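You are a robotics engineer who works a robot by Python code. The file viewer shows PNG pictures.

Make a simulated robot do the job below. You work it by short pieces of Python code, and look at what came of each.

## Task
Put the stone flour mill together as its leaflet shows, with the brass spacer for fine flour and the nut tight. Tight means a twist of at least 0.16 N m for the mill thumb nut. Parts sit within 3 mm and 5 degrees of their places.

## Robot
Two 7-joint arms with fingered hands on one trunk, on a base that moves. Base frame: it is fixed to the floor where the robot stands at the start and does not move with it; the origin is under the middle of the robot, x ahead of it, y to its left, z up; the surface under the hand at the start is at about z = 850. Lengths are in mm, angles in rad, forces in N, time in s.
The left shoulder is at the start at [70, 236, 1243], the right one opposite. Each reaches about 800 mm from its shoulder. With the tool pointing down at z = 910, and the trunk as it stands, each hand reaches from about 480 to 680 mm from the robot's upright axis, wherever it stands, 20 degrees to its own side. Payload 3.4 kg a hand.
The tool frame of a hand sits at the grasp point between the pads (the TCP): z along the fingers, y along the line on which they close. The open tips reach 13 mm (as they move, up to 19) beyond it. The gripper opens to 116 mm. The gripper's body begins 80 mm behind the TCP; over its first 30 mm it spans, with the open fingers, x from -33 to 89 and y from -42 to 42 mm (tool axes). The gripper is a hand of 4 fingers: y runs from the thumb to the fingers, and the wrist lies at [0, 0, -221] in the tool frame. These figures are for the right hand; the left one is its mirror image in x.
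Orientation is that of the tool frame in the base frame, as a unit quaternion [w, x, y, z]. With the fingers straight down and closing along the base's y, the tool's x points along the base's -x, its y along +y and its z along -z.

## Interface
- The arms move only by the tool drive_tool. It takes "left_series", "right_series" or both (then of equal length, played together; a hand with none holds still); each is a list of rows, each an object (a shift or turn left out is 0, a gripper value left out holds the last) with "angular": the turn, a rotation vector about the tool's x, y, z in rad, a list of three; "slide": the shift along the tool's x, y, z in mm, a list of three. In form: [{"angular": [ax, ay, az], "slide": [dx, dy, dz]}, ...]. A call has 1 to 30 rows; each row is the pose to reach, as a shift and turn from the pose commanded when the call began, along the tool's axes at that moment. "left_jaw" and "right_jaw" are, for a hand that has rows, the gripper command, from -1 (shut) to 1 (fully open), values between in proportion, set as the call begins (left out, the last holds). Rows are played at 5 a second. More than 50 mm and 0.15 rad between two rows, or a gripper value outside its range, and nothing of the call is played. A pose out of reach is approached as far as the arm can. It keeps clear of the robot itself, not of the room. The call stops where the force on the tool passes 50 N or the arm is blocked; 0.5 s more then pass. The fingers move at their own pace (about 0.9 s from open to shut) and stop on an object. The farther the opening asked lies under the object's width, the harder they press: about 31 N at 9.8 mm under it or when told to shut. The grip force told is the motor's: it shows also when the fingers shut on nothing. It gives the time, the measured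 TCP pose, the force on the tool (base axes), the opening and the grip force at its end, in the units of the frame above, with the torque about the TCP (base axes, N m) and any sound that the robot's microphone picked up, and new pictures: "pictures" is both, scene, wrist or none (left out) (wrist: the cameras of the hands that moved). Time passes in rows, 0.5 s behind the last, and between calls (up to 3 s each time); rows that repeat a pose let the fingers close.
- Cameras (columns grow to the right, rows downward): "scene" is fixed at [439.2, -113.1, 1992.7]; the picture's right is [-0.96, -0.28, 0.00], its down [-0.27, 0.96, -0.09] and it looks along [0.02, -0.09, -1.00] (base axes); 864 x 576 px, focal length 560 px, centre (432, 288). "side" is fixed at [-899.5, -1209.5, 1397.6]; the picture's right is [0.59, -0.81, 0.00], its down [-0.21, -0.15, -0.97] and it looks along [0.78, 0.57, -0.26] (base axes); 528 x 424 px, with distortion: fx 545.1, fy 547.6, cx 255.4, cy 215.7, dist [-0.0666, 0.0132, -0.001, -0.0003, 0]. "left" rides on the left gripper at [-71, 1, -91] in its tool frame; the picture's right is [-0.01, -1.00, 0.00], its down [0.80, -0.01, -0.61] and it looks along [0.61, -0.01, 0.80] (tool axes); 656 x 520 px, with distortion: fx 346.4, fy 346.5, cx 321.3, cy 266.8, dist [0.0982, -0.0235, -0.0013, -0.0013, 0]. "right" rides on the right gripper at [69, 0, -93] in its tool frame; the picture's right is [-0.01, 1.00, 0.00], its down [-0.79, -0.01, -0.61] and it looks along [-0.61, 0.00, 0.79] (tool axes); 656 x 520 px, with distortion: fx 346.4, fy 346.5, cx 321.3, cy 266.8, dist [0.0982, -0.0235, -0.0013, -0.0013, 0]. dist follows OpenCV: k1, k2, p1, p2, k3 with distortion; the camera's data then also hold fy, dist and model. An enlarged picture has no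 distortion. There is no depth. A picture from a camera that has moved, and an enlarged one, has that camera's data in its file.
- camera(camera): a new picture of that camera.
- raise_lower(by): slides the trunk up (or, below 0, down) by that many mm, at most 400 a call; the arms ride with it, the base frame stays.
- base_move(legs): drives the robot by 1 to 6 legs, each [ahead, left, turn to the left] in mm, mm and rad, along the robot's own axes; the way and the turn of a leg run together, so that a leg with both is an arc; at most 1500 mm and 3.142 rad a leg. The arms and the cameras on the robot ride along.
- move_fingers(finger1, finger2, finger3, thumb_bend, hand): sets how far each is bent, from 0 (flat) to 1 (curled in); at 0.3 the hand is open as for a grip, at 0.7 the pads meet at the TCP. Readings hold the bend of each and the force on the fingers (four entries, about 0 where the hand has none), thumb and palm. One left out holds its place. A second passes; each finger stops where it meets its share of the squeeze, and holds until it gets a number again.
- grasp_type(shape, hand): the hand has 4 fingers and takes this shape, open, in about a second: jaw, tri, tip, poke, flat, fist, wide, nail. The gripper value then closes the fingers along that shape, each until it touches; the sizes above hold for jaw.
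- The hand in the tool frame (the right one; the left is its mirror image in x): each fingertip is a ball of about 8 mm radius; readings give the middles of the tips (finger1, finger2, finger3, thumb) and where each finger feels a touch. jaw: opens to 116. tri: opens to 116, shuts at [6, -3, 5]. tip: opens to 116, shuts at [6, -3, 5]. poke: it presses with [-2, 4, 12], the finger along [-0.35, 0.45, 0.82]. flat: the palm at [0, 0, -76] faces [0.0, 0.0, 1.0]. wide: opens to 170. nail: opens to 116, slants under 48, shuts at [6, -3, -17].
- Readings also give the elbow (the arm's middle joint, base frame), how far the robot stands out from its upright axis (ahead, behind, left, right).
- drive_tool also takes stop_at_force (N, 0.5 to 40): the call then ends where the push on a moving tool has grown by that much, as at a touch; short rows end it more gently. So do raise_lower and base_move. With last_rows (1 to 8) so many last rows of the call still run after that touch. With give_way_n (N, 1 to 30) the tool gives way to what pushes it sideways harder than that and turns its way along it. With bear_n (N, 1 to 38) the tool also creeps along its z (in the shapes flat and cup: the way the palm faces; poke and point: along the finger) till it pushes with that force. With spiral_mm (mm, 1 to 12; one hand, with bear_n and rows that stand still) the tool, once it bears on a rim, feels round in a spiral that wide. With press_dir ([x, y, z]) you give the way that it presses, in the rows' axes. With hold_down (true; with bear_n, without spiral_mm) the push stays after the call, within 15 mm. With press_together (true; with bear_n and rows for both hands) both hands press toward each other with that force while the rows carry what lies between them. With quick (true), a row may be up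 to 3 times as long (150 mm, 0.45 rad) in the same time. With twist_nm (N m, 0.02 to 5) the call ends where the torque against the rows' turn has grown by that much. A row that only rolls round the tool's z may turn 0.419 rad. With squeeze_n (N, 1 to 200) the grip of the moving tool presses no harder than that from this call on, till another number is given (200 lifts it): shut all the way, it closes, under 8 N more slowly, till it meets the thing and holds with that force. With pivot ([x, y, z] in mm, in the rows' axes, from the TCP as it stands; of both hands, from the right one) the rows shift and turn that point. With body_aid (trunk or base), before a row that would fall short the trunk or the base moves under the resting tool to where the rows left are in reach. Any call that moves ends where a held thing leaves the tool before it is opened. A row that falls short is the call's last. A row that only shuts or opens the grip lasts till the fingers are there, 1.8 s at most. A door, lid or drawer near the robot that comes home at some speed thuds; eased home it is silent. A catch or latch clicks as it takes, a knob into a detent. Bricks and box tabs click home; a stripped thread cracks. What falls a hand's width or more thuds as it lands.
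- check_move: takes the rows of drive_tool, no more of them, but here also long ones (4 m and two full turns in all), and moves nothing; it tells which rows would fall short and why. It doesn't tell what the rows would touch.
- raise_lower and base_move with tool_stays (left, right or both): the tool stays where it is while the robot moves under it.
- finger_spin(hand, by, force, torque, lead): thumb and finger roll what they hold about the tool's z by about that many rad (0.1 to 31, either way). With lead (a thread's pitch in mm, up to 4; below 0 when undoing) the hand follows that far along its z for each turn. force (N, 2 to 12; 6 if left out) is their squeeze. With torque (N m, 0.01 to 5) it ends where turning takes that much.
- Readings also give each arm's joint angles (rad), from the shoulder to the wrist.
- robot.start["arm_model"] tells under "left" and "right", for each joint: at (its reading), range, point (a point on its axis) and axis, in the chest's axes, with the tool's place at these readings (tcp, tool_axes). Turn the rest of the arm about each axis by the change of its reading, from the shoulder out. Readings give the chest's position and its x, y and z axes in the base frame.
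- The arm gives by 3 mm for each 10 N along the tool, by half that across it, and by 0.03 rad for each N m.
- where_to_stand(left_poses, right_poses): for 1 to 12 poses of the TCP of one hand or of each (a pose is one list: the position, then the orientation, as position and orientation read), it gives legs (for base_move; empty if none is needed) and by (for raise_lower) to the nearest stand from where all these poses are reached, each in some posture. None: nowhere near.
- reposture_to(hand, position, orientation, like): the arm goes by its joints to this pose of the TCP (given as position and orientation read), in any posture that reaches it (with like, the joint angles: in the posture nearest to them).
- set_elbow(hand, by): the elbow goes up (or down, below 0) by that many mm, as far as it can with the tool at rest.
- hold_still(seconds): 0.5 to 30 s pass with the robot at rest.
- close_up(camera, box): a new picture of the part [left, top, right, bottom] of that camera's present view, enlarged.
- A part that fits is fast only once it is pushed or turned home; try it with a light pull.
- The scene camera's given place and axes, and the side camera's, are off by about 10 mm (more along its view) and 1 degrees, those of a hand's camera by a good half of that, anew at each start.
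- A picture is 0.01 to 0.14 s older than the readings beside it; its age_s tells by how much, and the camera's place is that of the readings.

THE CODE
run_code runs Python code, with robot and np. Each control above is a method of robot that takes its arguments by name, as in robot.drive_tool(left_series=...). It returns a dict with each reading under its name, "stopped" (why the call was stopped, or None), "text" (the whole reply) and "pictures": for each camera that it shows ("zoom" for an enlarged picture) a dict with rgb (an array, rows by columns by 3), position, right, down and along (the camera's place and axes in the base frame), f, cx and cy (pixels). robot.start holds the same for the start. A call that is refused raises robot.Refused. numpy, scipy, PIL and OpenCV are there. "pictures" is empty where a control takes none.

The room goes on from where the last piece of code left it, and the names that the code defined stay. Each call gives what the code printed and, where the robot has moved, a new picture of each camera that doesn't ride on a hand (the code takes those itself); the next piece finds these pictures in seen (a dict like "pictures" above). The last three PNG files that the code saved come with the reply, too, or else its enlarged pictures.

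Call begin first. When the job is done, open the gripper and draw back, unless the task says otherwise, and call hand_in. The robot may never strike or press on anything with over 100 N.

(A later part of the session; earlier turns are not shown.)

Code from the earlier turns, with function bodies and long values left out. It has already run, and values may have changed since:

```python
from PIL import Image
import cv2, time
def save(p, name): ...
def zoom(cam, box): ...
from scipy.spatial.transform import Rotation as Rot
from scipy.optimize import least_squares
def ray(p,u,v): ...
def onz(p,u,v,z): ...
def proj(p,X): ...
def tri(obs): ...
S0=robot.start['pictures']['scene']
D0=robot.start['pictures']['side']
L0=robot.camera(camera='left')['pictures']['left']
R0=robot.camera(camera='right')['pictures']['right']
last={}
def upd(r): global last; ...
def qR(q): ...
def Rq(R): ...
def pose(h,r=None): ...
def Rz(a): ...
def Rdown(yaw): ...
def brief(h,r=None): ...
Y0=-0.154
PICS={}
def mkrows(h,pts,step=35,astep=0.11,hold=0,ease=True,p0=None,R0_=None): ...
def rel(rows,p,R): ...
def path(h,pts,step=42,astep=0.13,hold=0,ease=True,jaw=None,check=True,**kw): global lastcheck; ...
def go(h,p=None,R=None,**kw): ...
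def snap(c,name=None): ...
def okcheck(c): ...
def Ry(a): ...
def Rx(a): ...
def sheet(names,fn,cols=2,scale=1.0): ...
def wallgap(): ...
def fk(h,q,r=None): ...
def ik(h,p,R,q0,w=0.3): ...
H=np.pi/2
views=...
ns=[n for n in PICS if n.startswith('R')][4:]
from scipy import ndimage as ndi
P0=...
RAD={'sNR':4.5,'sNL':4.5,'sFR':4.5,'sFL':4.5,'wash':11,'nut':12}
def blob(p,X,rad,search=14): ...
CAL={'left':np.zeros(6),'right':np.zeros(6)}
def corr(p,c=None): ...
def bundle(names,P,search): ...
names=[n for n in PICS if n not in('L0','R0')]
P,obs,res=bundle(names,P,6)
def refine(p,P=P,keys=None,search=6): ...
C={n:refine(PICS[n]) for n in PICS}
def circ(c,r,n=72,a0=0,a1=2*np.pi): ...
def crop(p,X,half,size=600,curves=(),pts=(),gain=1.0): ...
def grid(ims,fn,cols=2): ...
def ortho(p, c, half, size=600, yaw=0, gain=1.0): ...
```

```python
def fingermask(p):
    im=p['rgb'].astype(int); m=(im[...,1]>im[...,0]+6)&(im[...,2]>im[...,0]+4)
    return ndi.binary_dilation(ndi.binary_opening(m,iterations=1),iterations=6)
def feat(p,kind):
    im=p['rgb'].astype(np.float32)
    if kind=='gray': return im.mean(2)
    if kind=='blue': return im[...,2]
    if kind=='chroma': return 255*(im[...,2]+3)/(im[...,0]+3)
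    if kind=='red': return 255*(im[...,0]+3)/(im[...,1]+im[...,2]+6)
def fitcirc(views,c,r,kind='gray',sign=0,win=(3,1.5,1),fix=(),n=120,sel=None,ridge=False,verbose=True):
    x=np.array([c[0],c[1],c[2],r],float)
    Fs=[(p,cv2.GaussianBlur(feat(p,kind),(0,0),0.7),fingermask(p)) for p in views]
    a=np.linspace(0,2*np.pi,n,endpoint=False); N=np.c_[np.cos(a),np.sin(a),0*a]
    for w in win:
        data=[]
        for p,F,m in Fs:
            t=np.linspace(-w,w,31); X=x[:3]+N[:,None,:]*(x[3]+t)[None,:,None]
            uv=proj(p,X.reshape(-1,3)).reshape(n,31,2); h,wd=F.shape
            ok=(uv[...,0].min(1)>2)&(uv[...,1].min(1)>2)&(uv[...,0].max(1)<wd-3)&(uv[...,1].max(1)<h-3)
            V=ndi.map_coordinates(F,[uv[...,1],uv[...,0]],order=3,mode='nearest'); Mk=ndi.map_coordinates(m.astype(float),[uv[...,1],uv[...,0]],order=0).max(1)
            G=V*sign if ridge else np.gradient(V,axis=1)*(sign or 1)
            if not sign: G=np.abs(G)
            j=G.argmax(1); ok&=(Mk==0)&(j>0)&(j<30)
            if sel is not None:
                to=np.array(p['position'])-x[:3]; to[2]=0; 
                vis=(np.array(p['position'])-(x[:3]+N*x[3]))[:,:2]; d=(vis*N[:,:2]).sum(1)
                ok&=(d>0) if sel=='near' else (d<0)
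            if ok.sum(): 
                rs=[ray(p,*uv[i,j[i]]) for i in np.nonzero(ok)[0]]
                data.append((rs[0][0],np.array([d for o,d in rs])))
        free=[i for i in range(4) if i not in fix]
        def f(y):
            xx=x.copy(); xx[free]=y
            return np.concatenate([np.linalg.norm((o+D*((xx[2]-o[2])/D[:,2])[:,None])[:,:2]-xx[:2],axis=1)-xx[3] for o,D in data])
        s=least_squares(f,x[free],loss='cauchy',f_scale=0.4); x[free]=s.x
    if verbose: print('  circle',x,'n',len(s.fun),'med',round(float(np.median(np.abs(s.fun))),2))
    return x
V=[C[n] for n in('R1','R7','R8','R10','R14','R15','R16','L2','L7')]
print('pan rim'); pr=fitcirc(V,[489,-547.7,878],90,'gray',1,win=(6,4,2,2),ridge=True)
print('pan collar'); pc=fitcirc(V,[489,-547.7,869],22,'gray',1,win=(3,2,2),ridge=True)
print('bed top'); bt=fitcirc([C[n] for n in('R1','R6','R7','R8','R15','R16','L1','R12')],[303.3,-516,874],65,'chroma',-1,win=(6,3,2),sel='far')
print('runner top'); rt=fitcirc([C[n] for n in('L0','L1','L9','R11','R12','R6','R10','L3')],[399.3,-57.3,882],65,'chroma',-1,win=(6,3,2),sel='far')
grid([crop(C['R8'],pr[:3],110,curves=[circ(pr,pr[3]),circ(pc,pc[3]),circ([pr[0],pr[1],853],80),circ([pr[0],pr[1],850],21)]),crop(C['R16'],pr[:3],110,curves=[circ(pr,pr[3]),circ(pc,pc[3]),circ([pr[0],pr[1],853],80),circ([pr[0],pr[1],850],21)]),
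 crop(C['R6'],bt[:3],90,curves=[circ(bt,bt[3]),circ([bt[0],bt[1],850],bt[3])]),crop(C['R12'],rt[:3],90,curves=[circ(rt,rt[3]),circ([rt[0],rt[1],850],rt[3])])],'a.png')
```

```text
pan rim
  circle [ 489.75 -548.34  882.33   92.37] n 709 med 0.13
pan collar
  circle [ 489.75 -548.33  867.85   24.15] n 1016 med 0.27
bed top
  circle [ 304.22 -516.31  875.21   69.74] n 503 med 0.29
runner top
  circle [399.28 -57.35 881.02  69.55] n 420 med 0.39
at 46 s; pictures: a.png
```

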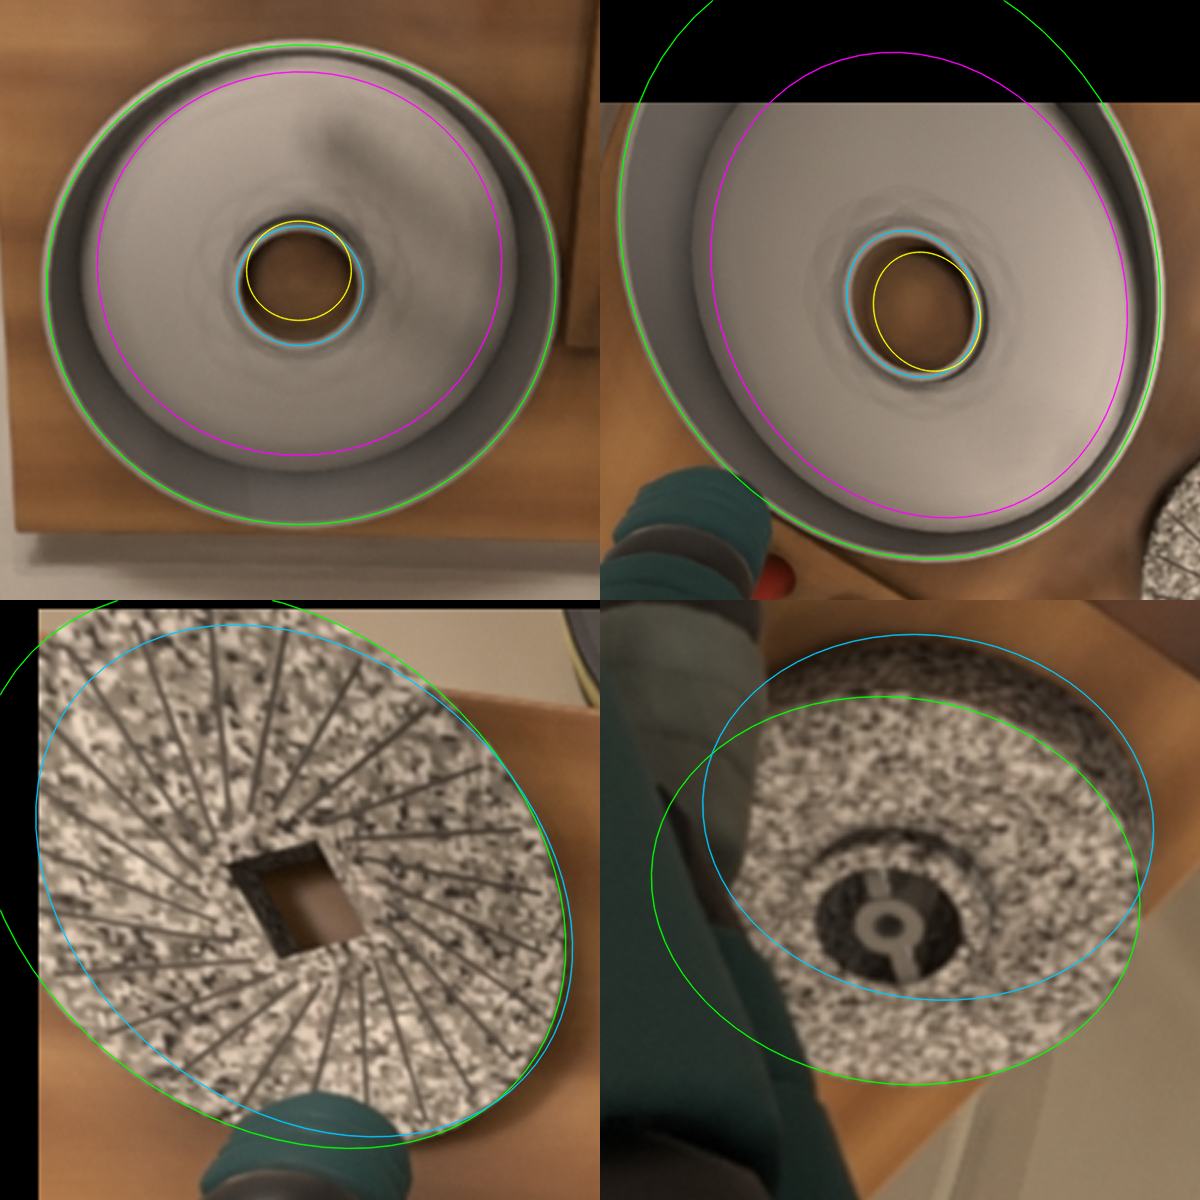

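```python
YB=-0.1765
M0=np.array([412.9,-265.5])
def sq(c,s,yaw): 
    return np.array([[c[0]+s/2**.5*np.cos(yaw+np.pi/4+k*H),c[1]+s/2**.5*np.sin(yaw+np.pi/4+k*H),c[2]] for k in range(5)])
cv=[circ([*M0,873],21),circ([*M0,895],21),sq([*M0,916],22,YB),circ([*M0,979],4)]
grid([crop(C[n],[*M0,915],70,curves=cv,gain=1.4) for n in('R11','R6','L3','R14')],'a.png')
grid([ortho(C[n],[304.2,-516.3,875],30,size=400) for n in('R7','R8','R15','R16','R1','R6')],'b.png',3)
z=zoom('side',[228,200,288,256]); save(z,'c.png'); ZS=z
```

```text
at 46 s; pictures: a.png, b.png, c.png
```

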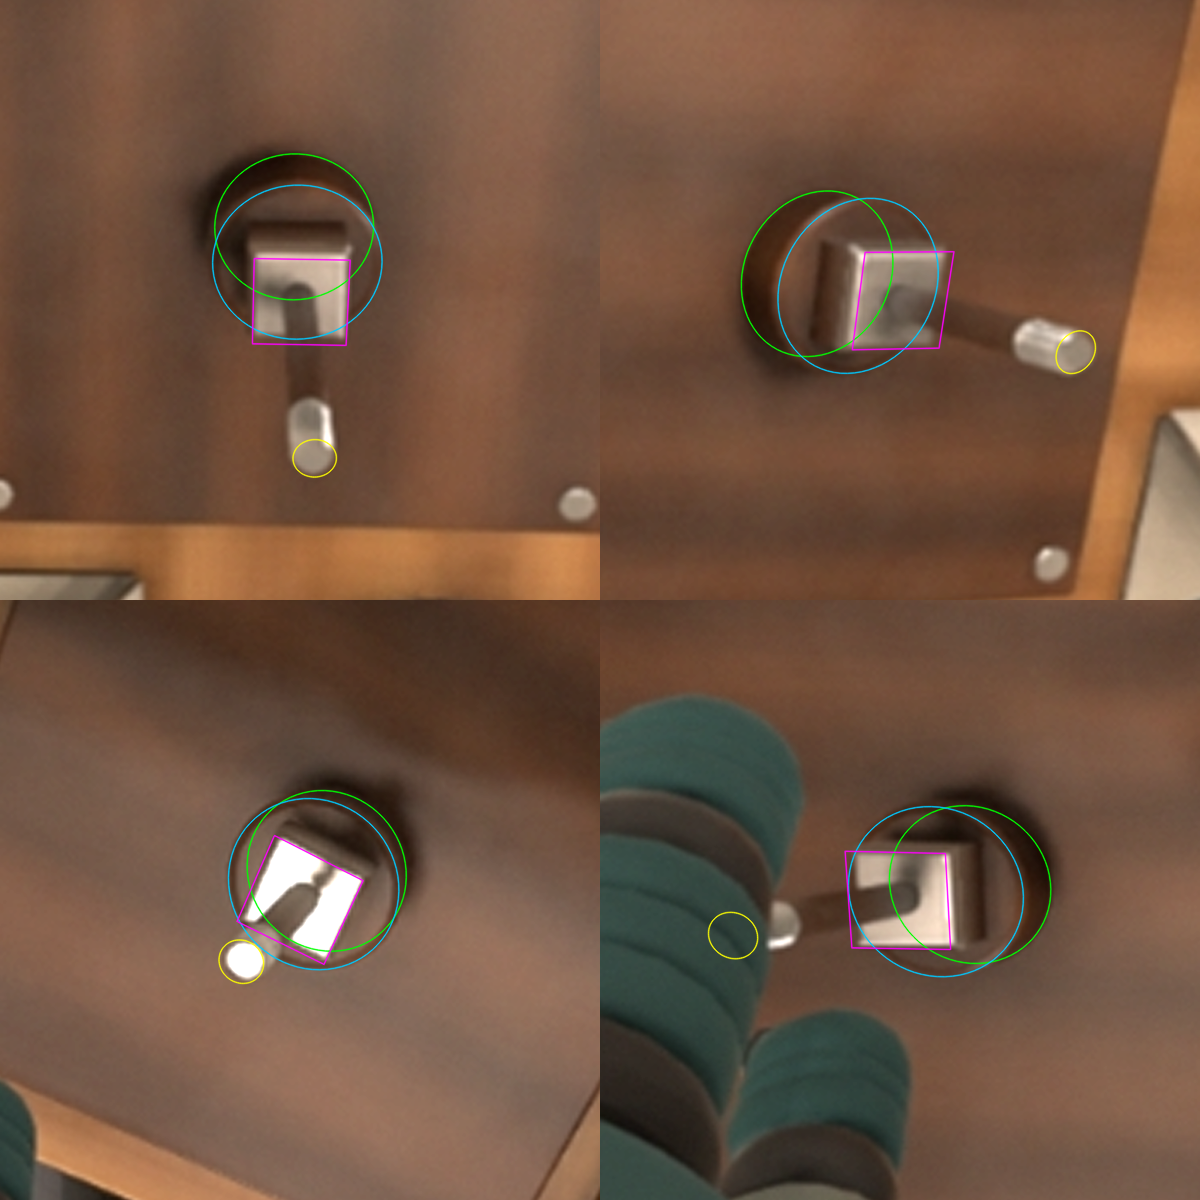

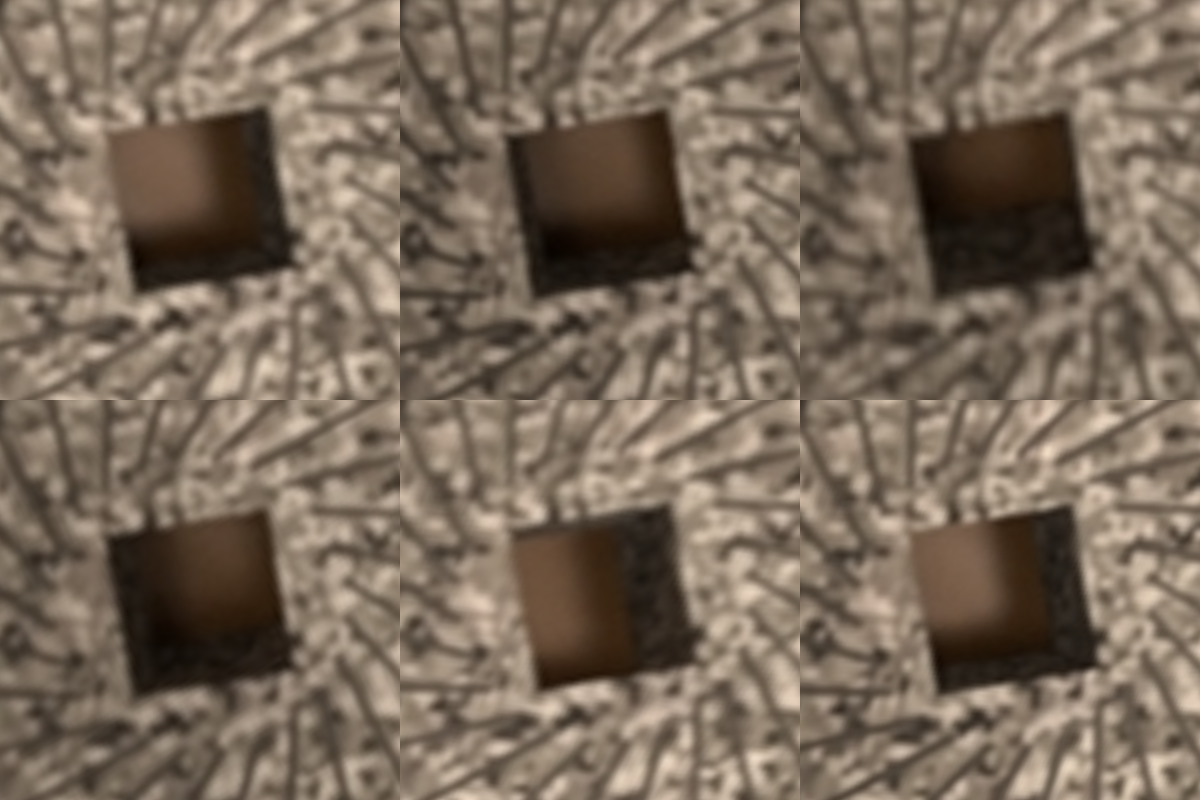

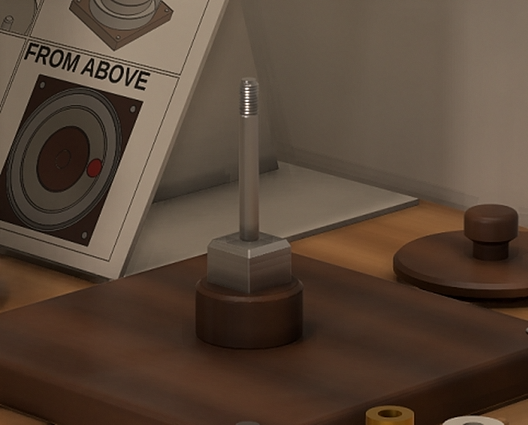

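```python
def jaw(h,v,n=1,**kw):
    return upd(robot.drive_tool(**{h+'_series':[{'slide':[0,0,0]}]*n,h+'_jaw':v},**kw))
def tips(h): return np.array(last[h+'_fingertips'])
go('right',[330,-560,1080],Rdown(Y0+H+0.8),hold=1); brief('right')
uv=proj(D0,[330,-560,1120])[0]; ims=[]
def sidez(X,hw=44):
    uv=proj(D0,X)[0]; return zoom('side',[uv[0]-hw,uv[1]-hw*0.8,uv[0]+hw,uv[1]+hw*0.8])
for shape,vals in (('jaw',[0.3,-0.3,-1]),('wide',[1,0.7,0.5]),('tip',[0,-0.6]),('nail',[-0.5])):
    upd(robot.grasp_type(shape=shape,hand='right'))
    for v in vals:
        jaw('right',v,2); print(shape,v,last['right_grip_width'],last['right_fingertips'],last['right_bend'])
        ims.append(cv2.resize(sidez([330,-560,1125])['rgb'],(440,353)))
grid(ims,'a.png',3)
```

```text
right t 47.4 p [ 333.1 -559.9 1078.1] yaw 127.1 z [0.004, 0.0, -1.0] F [-0.1, -0.3, 0.4] T [0.0, -0.01, 0.0] w 115.7 gf 0.1 stop None
jaw 0.3 74.0 [[18.5, 45.0, 4.0], [-19.7, 44.5, 3.7], [-18.4, -45.5, 4.2], [18.8, -45.7, 5.3]] [0.45, 0.45, 0.44, 0.44]
jaw -0.3 38.8 [[19.2, 26.5, 5.4], [-19.3, 27.0, 4.7], [-19.8, -27.4, 5.2], [19.3, -27.5, 4.9]] [0.57, 0.57, 0.57, 0.56]
jaw -1 0.2 [[19.4, 7.0, 4.2], [-18.3, 6.1, 4.2], [-18.5, -4.0, 5.2], [18.9, -2.6, 3.4]] [0.71, 0.71, 0.72, 0.7]
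wide 1 168.1 [[19.0, 90.6, -10.4], [-19.0, 93.7, -13.9], [-19.2, -95.1, -14.3], [19.5, -94.4, -13.2]] [0.01, 0.0, 0.0, 0.02]
wide 0.7 143.7 [[18.5, 80.6, -4.0], [-19.7, 80.2, -2.9], [-18.7, -79.9, -4.6], [19.4, -79.0, -4.3]] [0.14, 0.14, 0.15, 0.32]
wide 0.5 127.4 [[19.8, 70.8, 0.2], [-19.0, 71.2, 2.2], [-18.9, -71.3, 2.0], [19.1, -70.5, 2.0]] [0.25, 0.25, 0.25, 0.31]
tip 0 57.8 [[19.5, 36.8, 4.7], [-19.3, 36.3, 5.1], [-19.3, -37.1, 4.0], [18.9, -36.8, 4.7]] [0.5, 0.5, 0.5, 0.5]
tip -0.6 23.5 [[18.7, 18.9, 4.8], [-18.4, 19.6, 4.7], [-18.0, -19.9, 5.6], [19.1, -18.3, 3.6]] [0.63, 0.63, 0.62, 0.62]
nail -0.5 28.9 [[19.2, 21.8, -17.3], [-19.3, 21.3, -18.0], [-18.9, -22.5, -18.4], [19.4, -22.0, -17.2]] [0.64, 0.64, 0.64, 0.48]
at 65 s; pictures: scene, side, a.png
```

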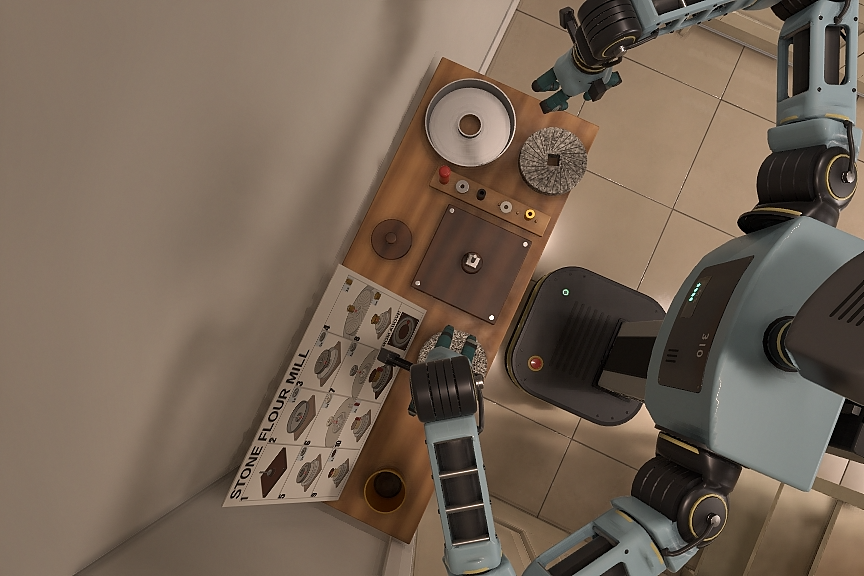

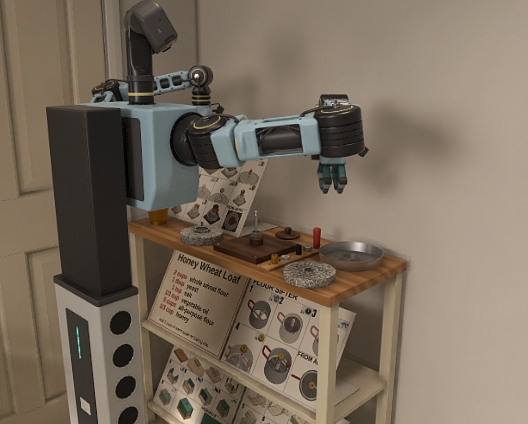

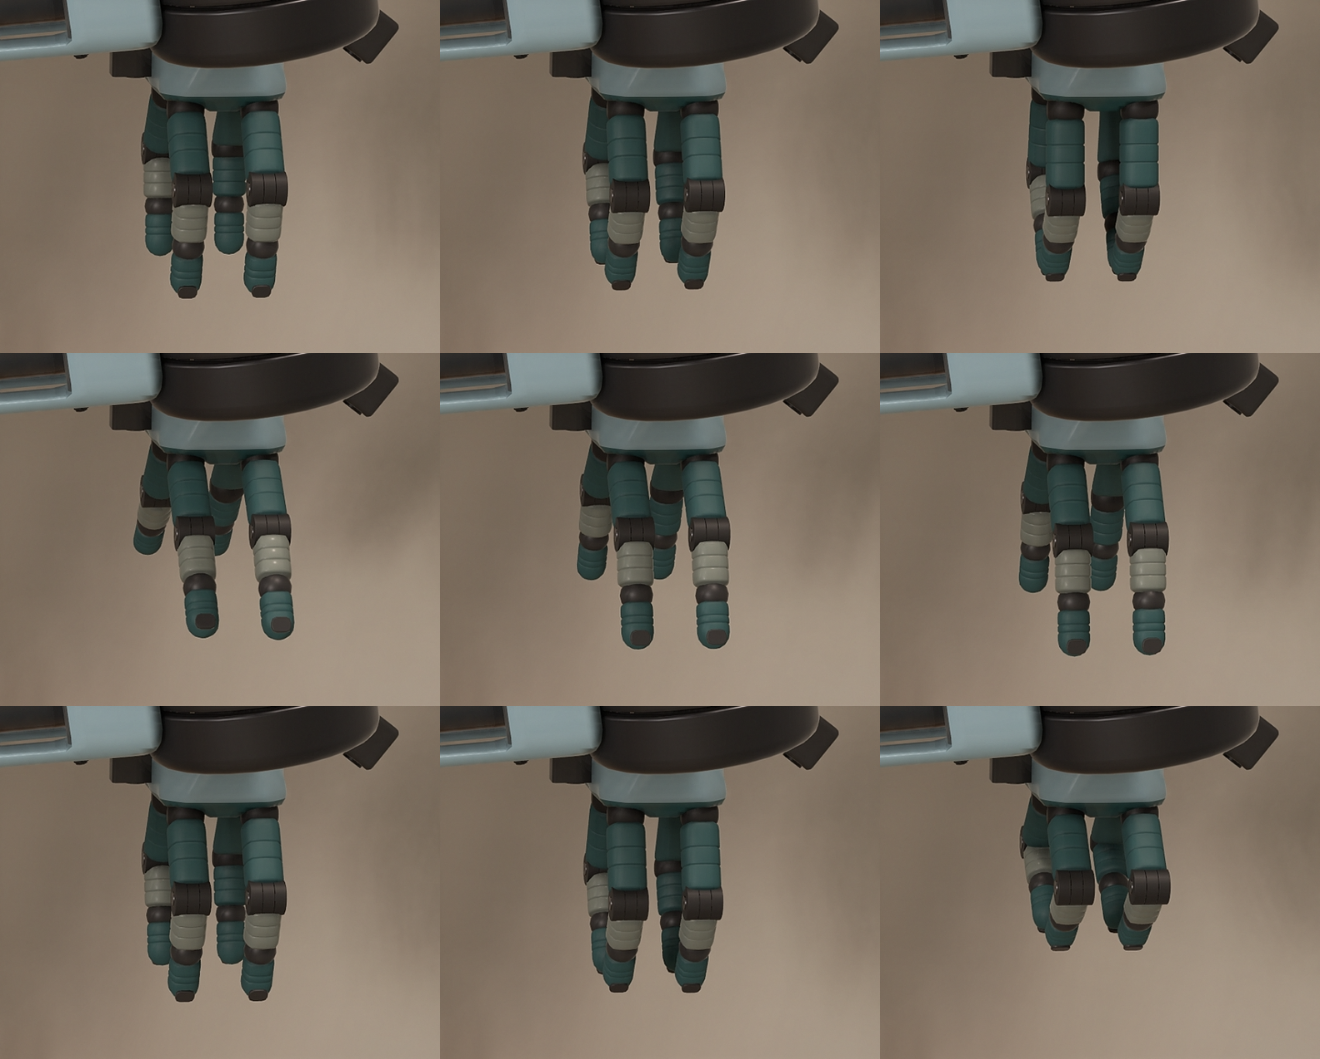

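```python
go('right',[400,-540,1060],Rdown(np.radians(207)),hold=1); brief('right')
ims=[]
for shape,vals in (('jaw',[0.3,-0.3,-0.95]),('wide',[0.85,0.62]),('tip',[-1]),('tri',[-1]),('nail',[-0.5,-0.9])):
    upd(robot.grasp_type(shape=shape,hand='right'))
    for v in vals:
        jaw('right',v,2); print(shape,v,last['right_grip_width'],last['right_fingertips'],last['right_bend'])
        ims.append(cv2.resize(sidez([400,-540,1105])['rgb'],(440,353)))
grid(ims,'a.png',3)
upd(robot.grasp_type(shape='jaw',hand='right'))
```

```text
right t 68.1 p [ 397.1 -540.  1059.8] yaw -152.9 z [-0.004, -0.001, -1.0] F [-0.5, -0.9, 0.1] T [-0.05, 0.0, 0.01] w 28.9 gf 0.2 stop None
jaw 0.3 73.3 [[18.6, 44.6, 5.7], [-18.4, 45.1, 3.9], [-19.3, -45.5, 4.6], [18.2, -46.1, 4.1]] [0.44, 0.44, 0.44, 0.45]
jaw -0.3 39.0 [[18.6, 28.2, 4.7], [-19.5, 28.1, 4.3], [-18.1, -27.2, 4.5], [19.3, -28.2, 5.0]] [0.56, 0.57, 0.56, 0.57]
jaw -0.95 2.7 [[18.3, 10.4, 3.9], [-19.4, 10.3, 4.2], [-19.3, -10.0, 3.2], [18.4, -8.3, 5.2]] [0.69, 0.69, 0.69, 0.7]
wide 0.85 157.3 [[19.1, 87.6, -8.2], [-19.7, 87.6, -8.1], [-18.3, -87.4, -8.0], [19.3, -86.7, -8.0]] [0.07, 0.07, 0.07, 0.22]
wide 0.62 138.6 [[19.3, 76.0, -1.5], [-18.6, 75.4, -1.4], [-18.8, -76.4, -0.8], [19.1, -77.2, -1.3]] [0.2, 0.2, 0.2, 0.31]
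tip -1 0.0 [[19.1, 5.8, 4.5], [-19.2, 5.4, 3.5], [-19.8, -4.6, 3.8], [19.5, -2.7, 3.2]] [0.71, 0.72, 0.72, 0.7]
tri -1 0.0 [[19.0, 6.9, 3.6], [-19.2, 5.6, 4.5], [-18.1, -5.1, 4.3], [19.3, -1.5, 2.6]] [0.71, 0.71, 0.71, 0.7]
nail -0.5 28.3 [[18.7, 21.6, -17.0], [-18.8, 22.4, -17.8], [-19.0, -22.2, -18.5], [19.4, -22.0, -17.1]] [0.64, 0.64, 0.65, 0.48]
nail -0.9 5.3 [[18.5, 9.3, -18.0], [-18.5, 10.3, -17.7], [-19.2, -10.0, -17.7], [18.6, -11.3, -16.9]] [0.74, 0.74, 0.74, 0.49]
at 94 s; pictures: scene, side, a.png
```

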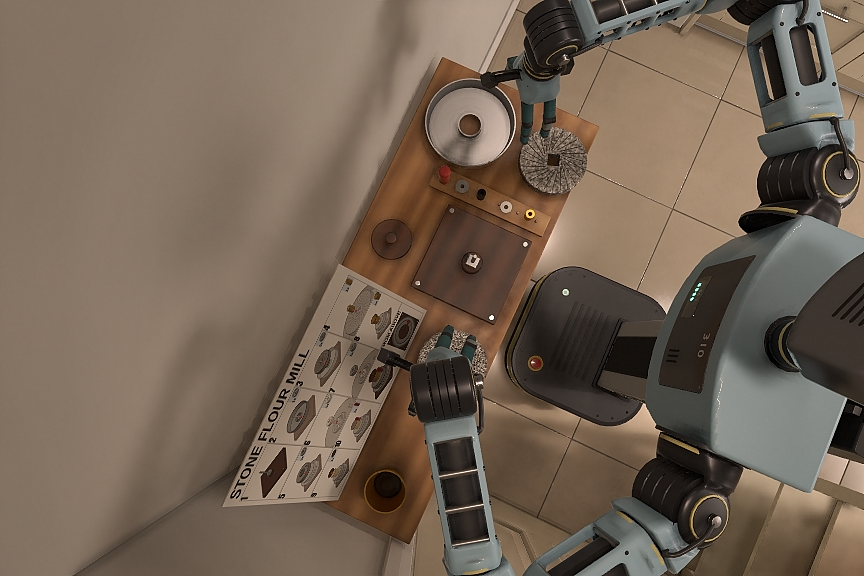

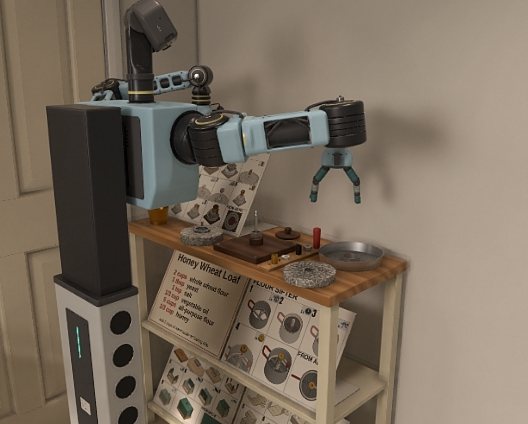

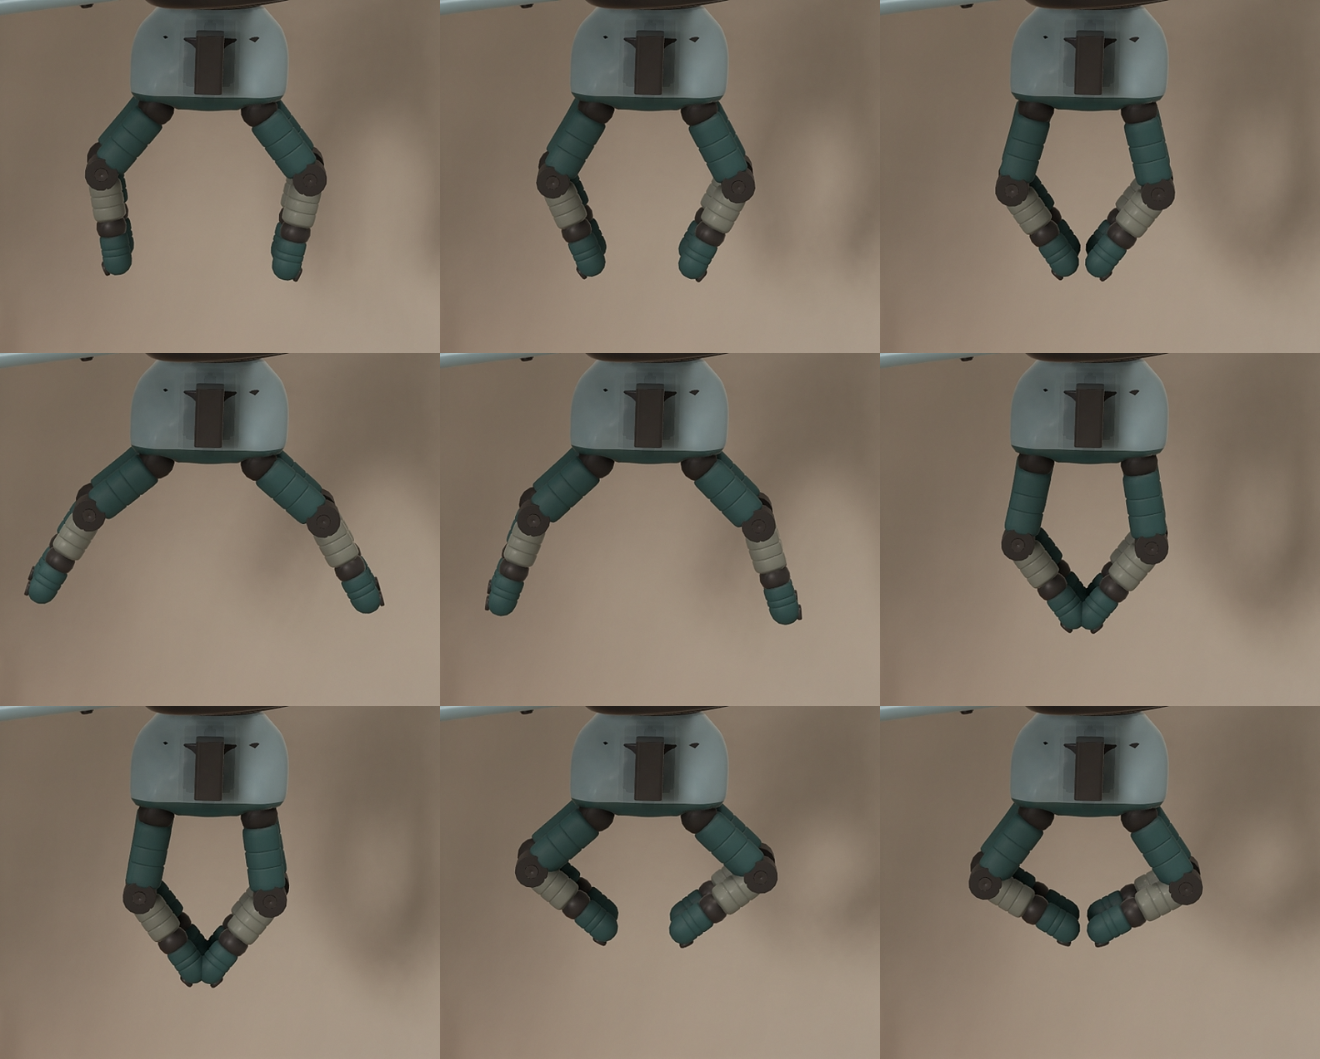

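```python
def err(h,p,R):
    pc,Rc=pose(h); return np.array(p)-pc, Rot.from_matrix(R@Rc.T).as_rotvec()
def fine(h,p,R,tol=0.7,atol=0.006,n=3,**kw):
    for i in range(n):
        e,a=err(h,p,R)
        if np.linalg.norm(e)<tol and np.linalg.norm(a)<atol: break
        go(h,p,R,hold=1,check=False,step=10,**kw)
    e,a=err(h,p,R); print('  fine err',e,np.degrees(a))
def wj(w,full=116): return float(np.clip(2*(w+1)/full-1,-1,1))
PANC=np.array([489.75,-548.33])
def panpose(c,ztip,yaw,tilt=np.radians(25)):
    R=Rdown(yaw)@Rx(tilt); u=Rdown(yaw)[:,1]
    mid=np.array([c[0],c[1],ztip])+u*88.7
    return mid-R[:,2]*4.5,R
pg,Rg=panpose(PANC,873,np.radians(140)); print(pg)
go('right',pg+[0,0,90],Rg,jaw=wj(22),hold=1); brief('right')
go('right',pg+[0,0,32],Rg,step=20,hold=1); fine('right',pg+[0,0,32],Rg); brief('right'); print(tips('right'),last['right_joint angles'])
p=corr(snap('right')); Image.fromarray(crop(p,pg,90,curves=[circ(pr,pr[3])],pts=[pg])).save('a.png')
save(sidez(pg+[0,0,20]),'b.png')
```

```text
[ 431.51 -617.73  877.08]
right t 97.9 p [ 432.8 -618.2  966.5] yaw 139.9 z [0.274, 0.33, -0.903] F [-0.7, -0.4, -0.4] T [0.0, 0.01, 0.0] w 22.0 gf 0.1 stop None
  fine err [0.01 0.97 0.18] [-0.08  0.02  0.02]
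right t 101.2 p [ 431.5 -618.7  908.9] yaw 140.0 z [0.272, 0.325, -0.906] F [-0.1, -0.2, -0.4] T [-0.01, 0.01, -0.02] w 22.0 gf 0.0 stop None
[[ 18.7  20.1   5.4]
 [-18.9  19.9   5.4]
 [-18.8 -19.9   4.6]
 [ 19.  -18.8   4.9]] [1.436, 1.199, -1.827, 1.501, -1.229, 0.878, -0.906]
at 101 s; pictures: scene, side, a.png, b.png
```

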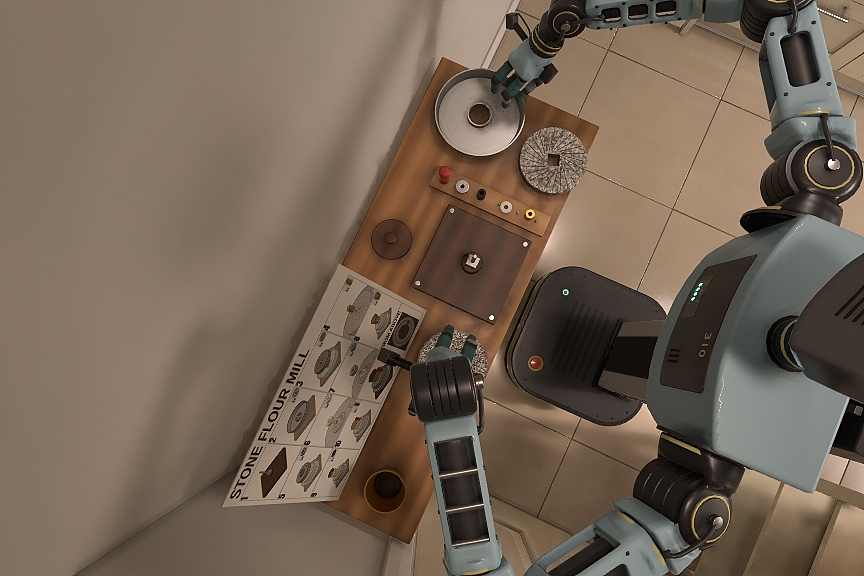

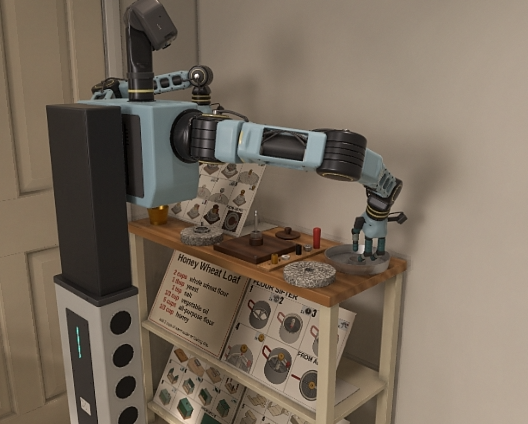

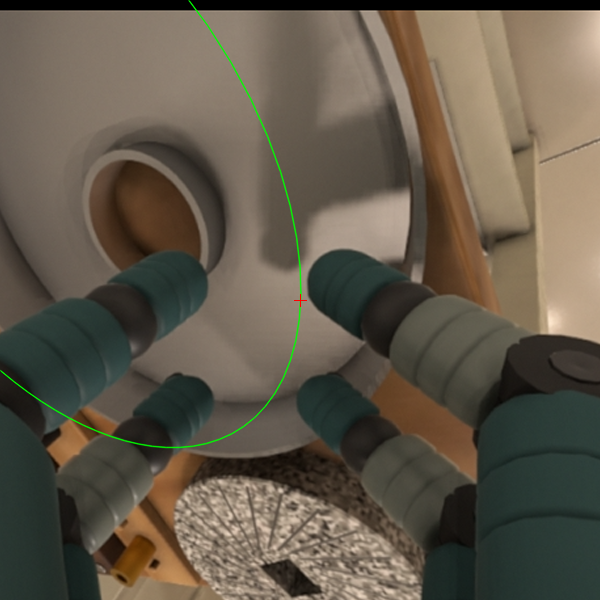

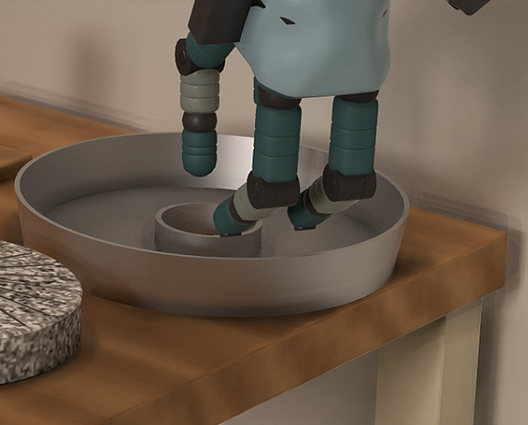

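```python
print(last['text'])
pA=corr(snap('right','R20'))
go('right',pg+[0,0,110],Rg,step=25,hold=2); pB=corr(snap('right','R21'))
go('right',[430,-560,1020],Rdown(Y0+2*H)@Ry(0.3),hold=2); pC=corr(snap('right','R22'))
go('right',[400,-560,1040],Rdown(Y0+H+0.3)@Ry(0.4),hold=2); pD=corr(snap('right','R23'))
S1=snap('scene')
print(onz(S0,479,114,860)-onz(S0,469,125,860))
d=np.abs(S1['rgb'].astype(int)-S0['rgb'].astype(int)).max(2); Image.fromarray(cv2.resize(np.clip(d*3,0,255).astype(np.uint8)[40:560,200:640],None,fx=1.6,fy=1.6)).save('a.png')
sheet(['R20','R21','R22','R23'],'b.png')
```

```text
t: 101.2
left_position: [418.8, -50.0, 1150.3]
left_orientation: [-0.003, 0.078, 0.997, 0.002]
left_ft_force: [-0.4, -0.7, 0.2]
left_torque: [0.0, 0.0, 0.01]
left_grip_width: 115.8
left_finger_force: 0.1
left_shape: jaw
left_bend: [0.3, 0.3, 0.3, 0.3]
left_finger forces: [0.0, 0.0, 0.0, 0.0, 0.0, 0.0]
left_fingertips: [[-19.0, 66.0, 4.8], [18.9, 66.7, 5.4], [19.3, -65.9, 5.3], [-18.5, -65.3, 5.3]]
left_joint angles: [1.937, 0.991, -1.6, 1.946, -1.278, 1.758, -0.595]
left_elbow: [266.2, 206.2, 1308.5]
right_position: [431.5, -618.7, 908.9]
right_orientation: [-0.204, 0.917, -0.334, 0.074]
right_ft_force: [-0.1, -0.2, -0.4]
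right_torque: [-0.01, 0.01, -0.02]
right_grip_width: 22.0
right_finger_force: 0.0
right_shape: jaw
right_bend: [0.62, 0.62, 0.62, 0.63]
right_finger forces: [0.0, 0.1, 0.0, 0.0, 0.1, 0.1]
right_fingertips: [[18.7, 20.1, 5.4], [-18.9, 19.9, 5.4], [-18.8, -19.9, 4.6], [19.0, -18.8, 4.9]]
right_joint angles: [1.436, 1.199, -1.827, 1.501, -1.229, 0.878, -0.906]
right_elbow: [85.2, -706.4, 1222.5]
right joints allow a turn about the tool's z of: [4.014, -2.094]
trunk travel left (down, up): [-755.0, 185.0]
robot x, y, heading: [-29.7, -200.9, -0.154]
stands out: [581.0, 263.0, 513.0, 544.0]
chest position: [-27.8, -202.4, 1248.2]
chest axes: [[0.9884, -0.1518, -0.0025], [0.1518, 0.9884, 0.0005], [0.0024, -0.0009, 1.0]]
[-13.71 -28.61   0.  ]
at 108 s; pictures: scene, side, a.png, b.png
```

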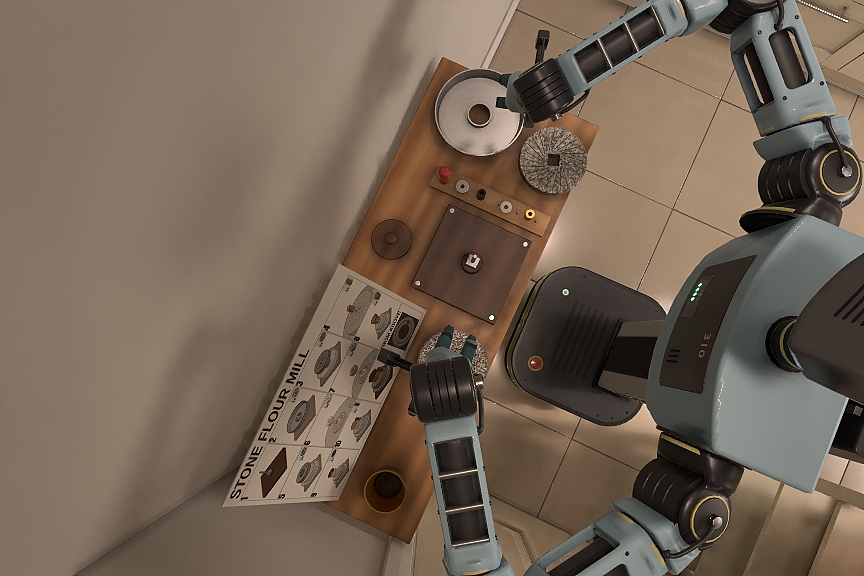

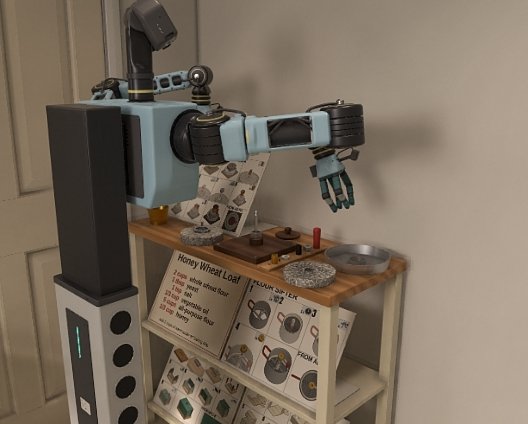

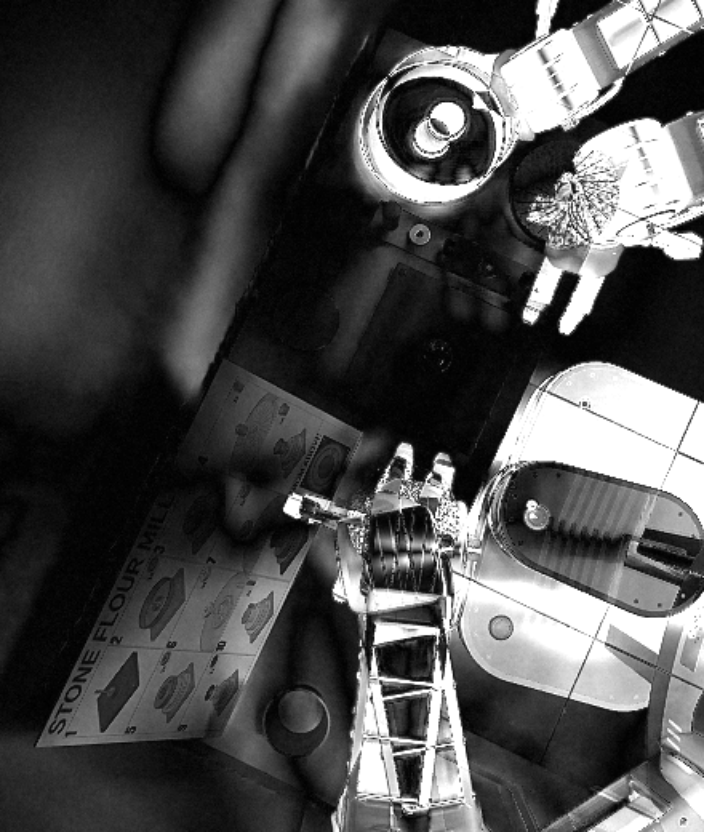

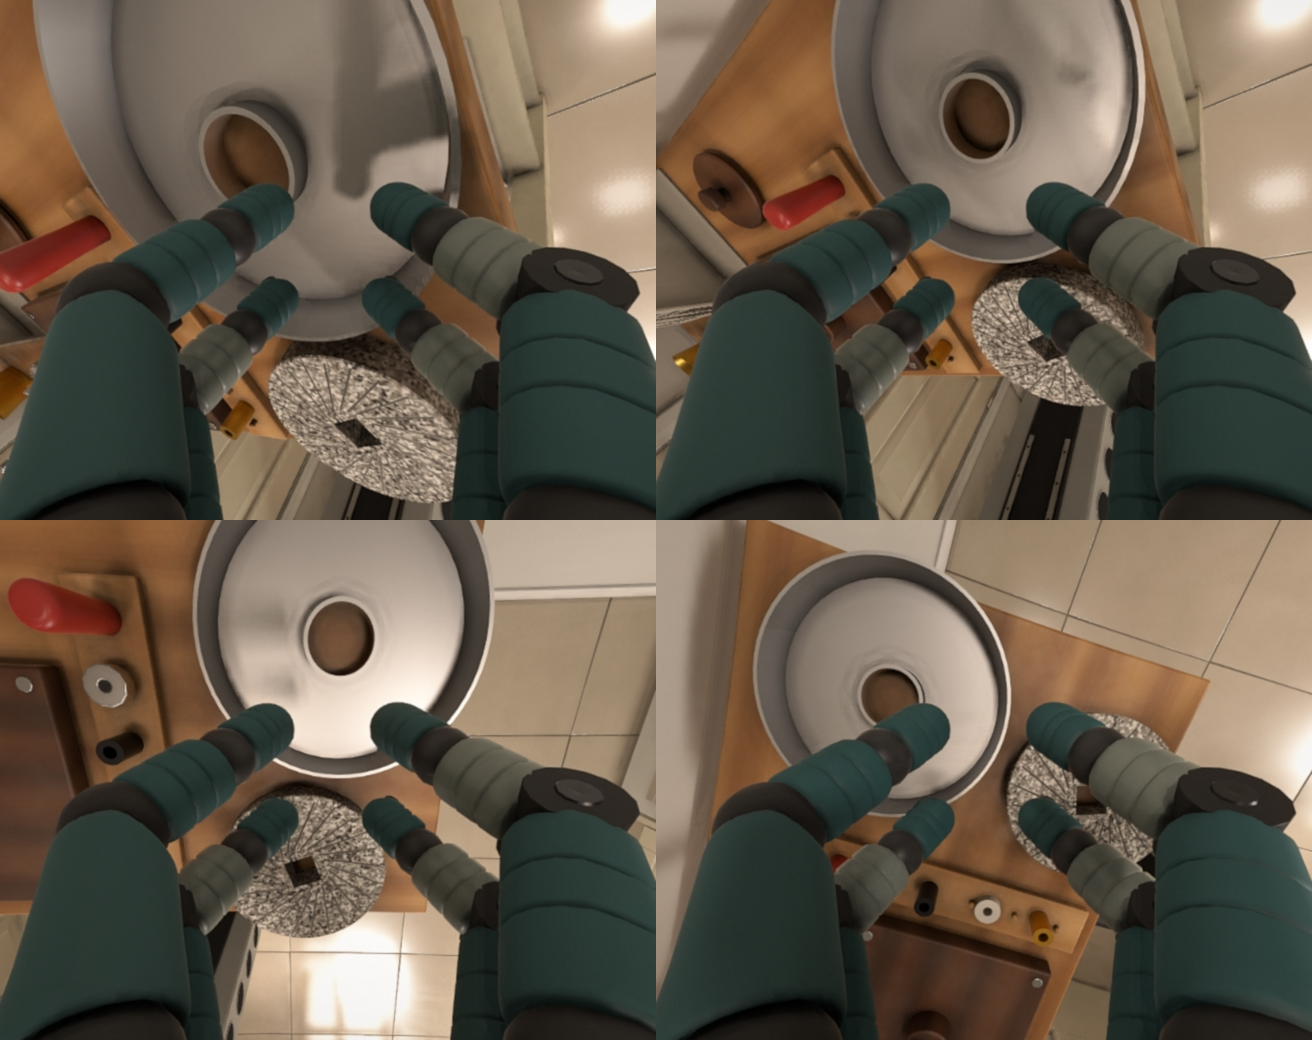

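```python
pr2=fitcirc([pB,pC,pD],[476,-577,882.3],92.4,'gray',1,win=(6,4,2,2),ridge=True)
pr2=fitcirc([pA,pB,pC,pD],[pr2[0],pr2[1],882.3],92.4,'gray',1,win=(3,2,2),ridge=True,fix=(2,3))
PANC=pr2[:2]
pg,Rg=panpose(PANC,873,np.radians(140)); print(pg)
go('right',pg+[0,0,90],Rg,hold=1)
go('right',pg+[0,0,32],Rg,step=20,hold=1); fine('right',pg+[0,0,32],Rg); brief('right'); print(last['right_joint angles'])
p=corr(snap('right')); Image.fromarray(crop(p,pg,90,curves=[circ(pr2,pr2[3])],pts=[pg])).save('a.png')
save(sidez(pg+[0,0,20]),'b.png')
```

```text
circle [ 476.5  -576.29  881.01   92.55] n 211 med 0.26
  circle [ 476.59 -576.24  882.3    92.4 ] n 241 med 0.37
[ 418.36 -645.65  877.08]
  fine err [-1.54  0.55 -2.12] [-0.01  0.28  0.44]
right t 114.2 p [ 419.9 -646.2  911.2] yaw 139.7 z [0.279, 0.322, -0.905] F [-0.3, 0.1, 0.2] T [0.03, 0.06, 0.0] w 22.1 gf 0.0 stop None
[1.363, 1.253, -1.744, 1.47, -1.211, 0.909, -0.986]
at 114 s; pictures: scene, side, a.png, b.png
```

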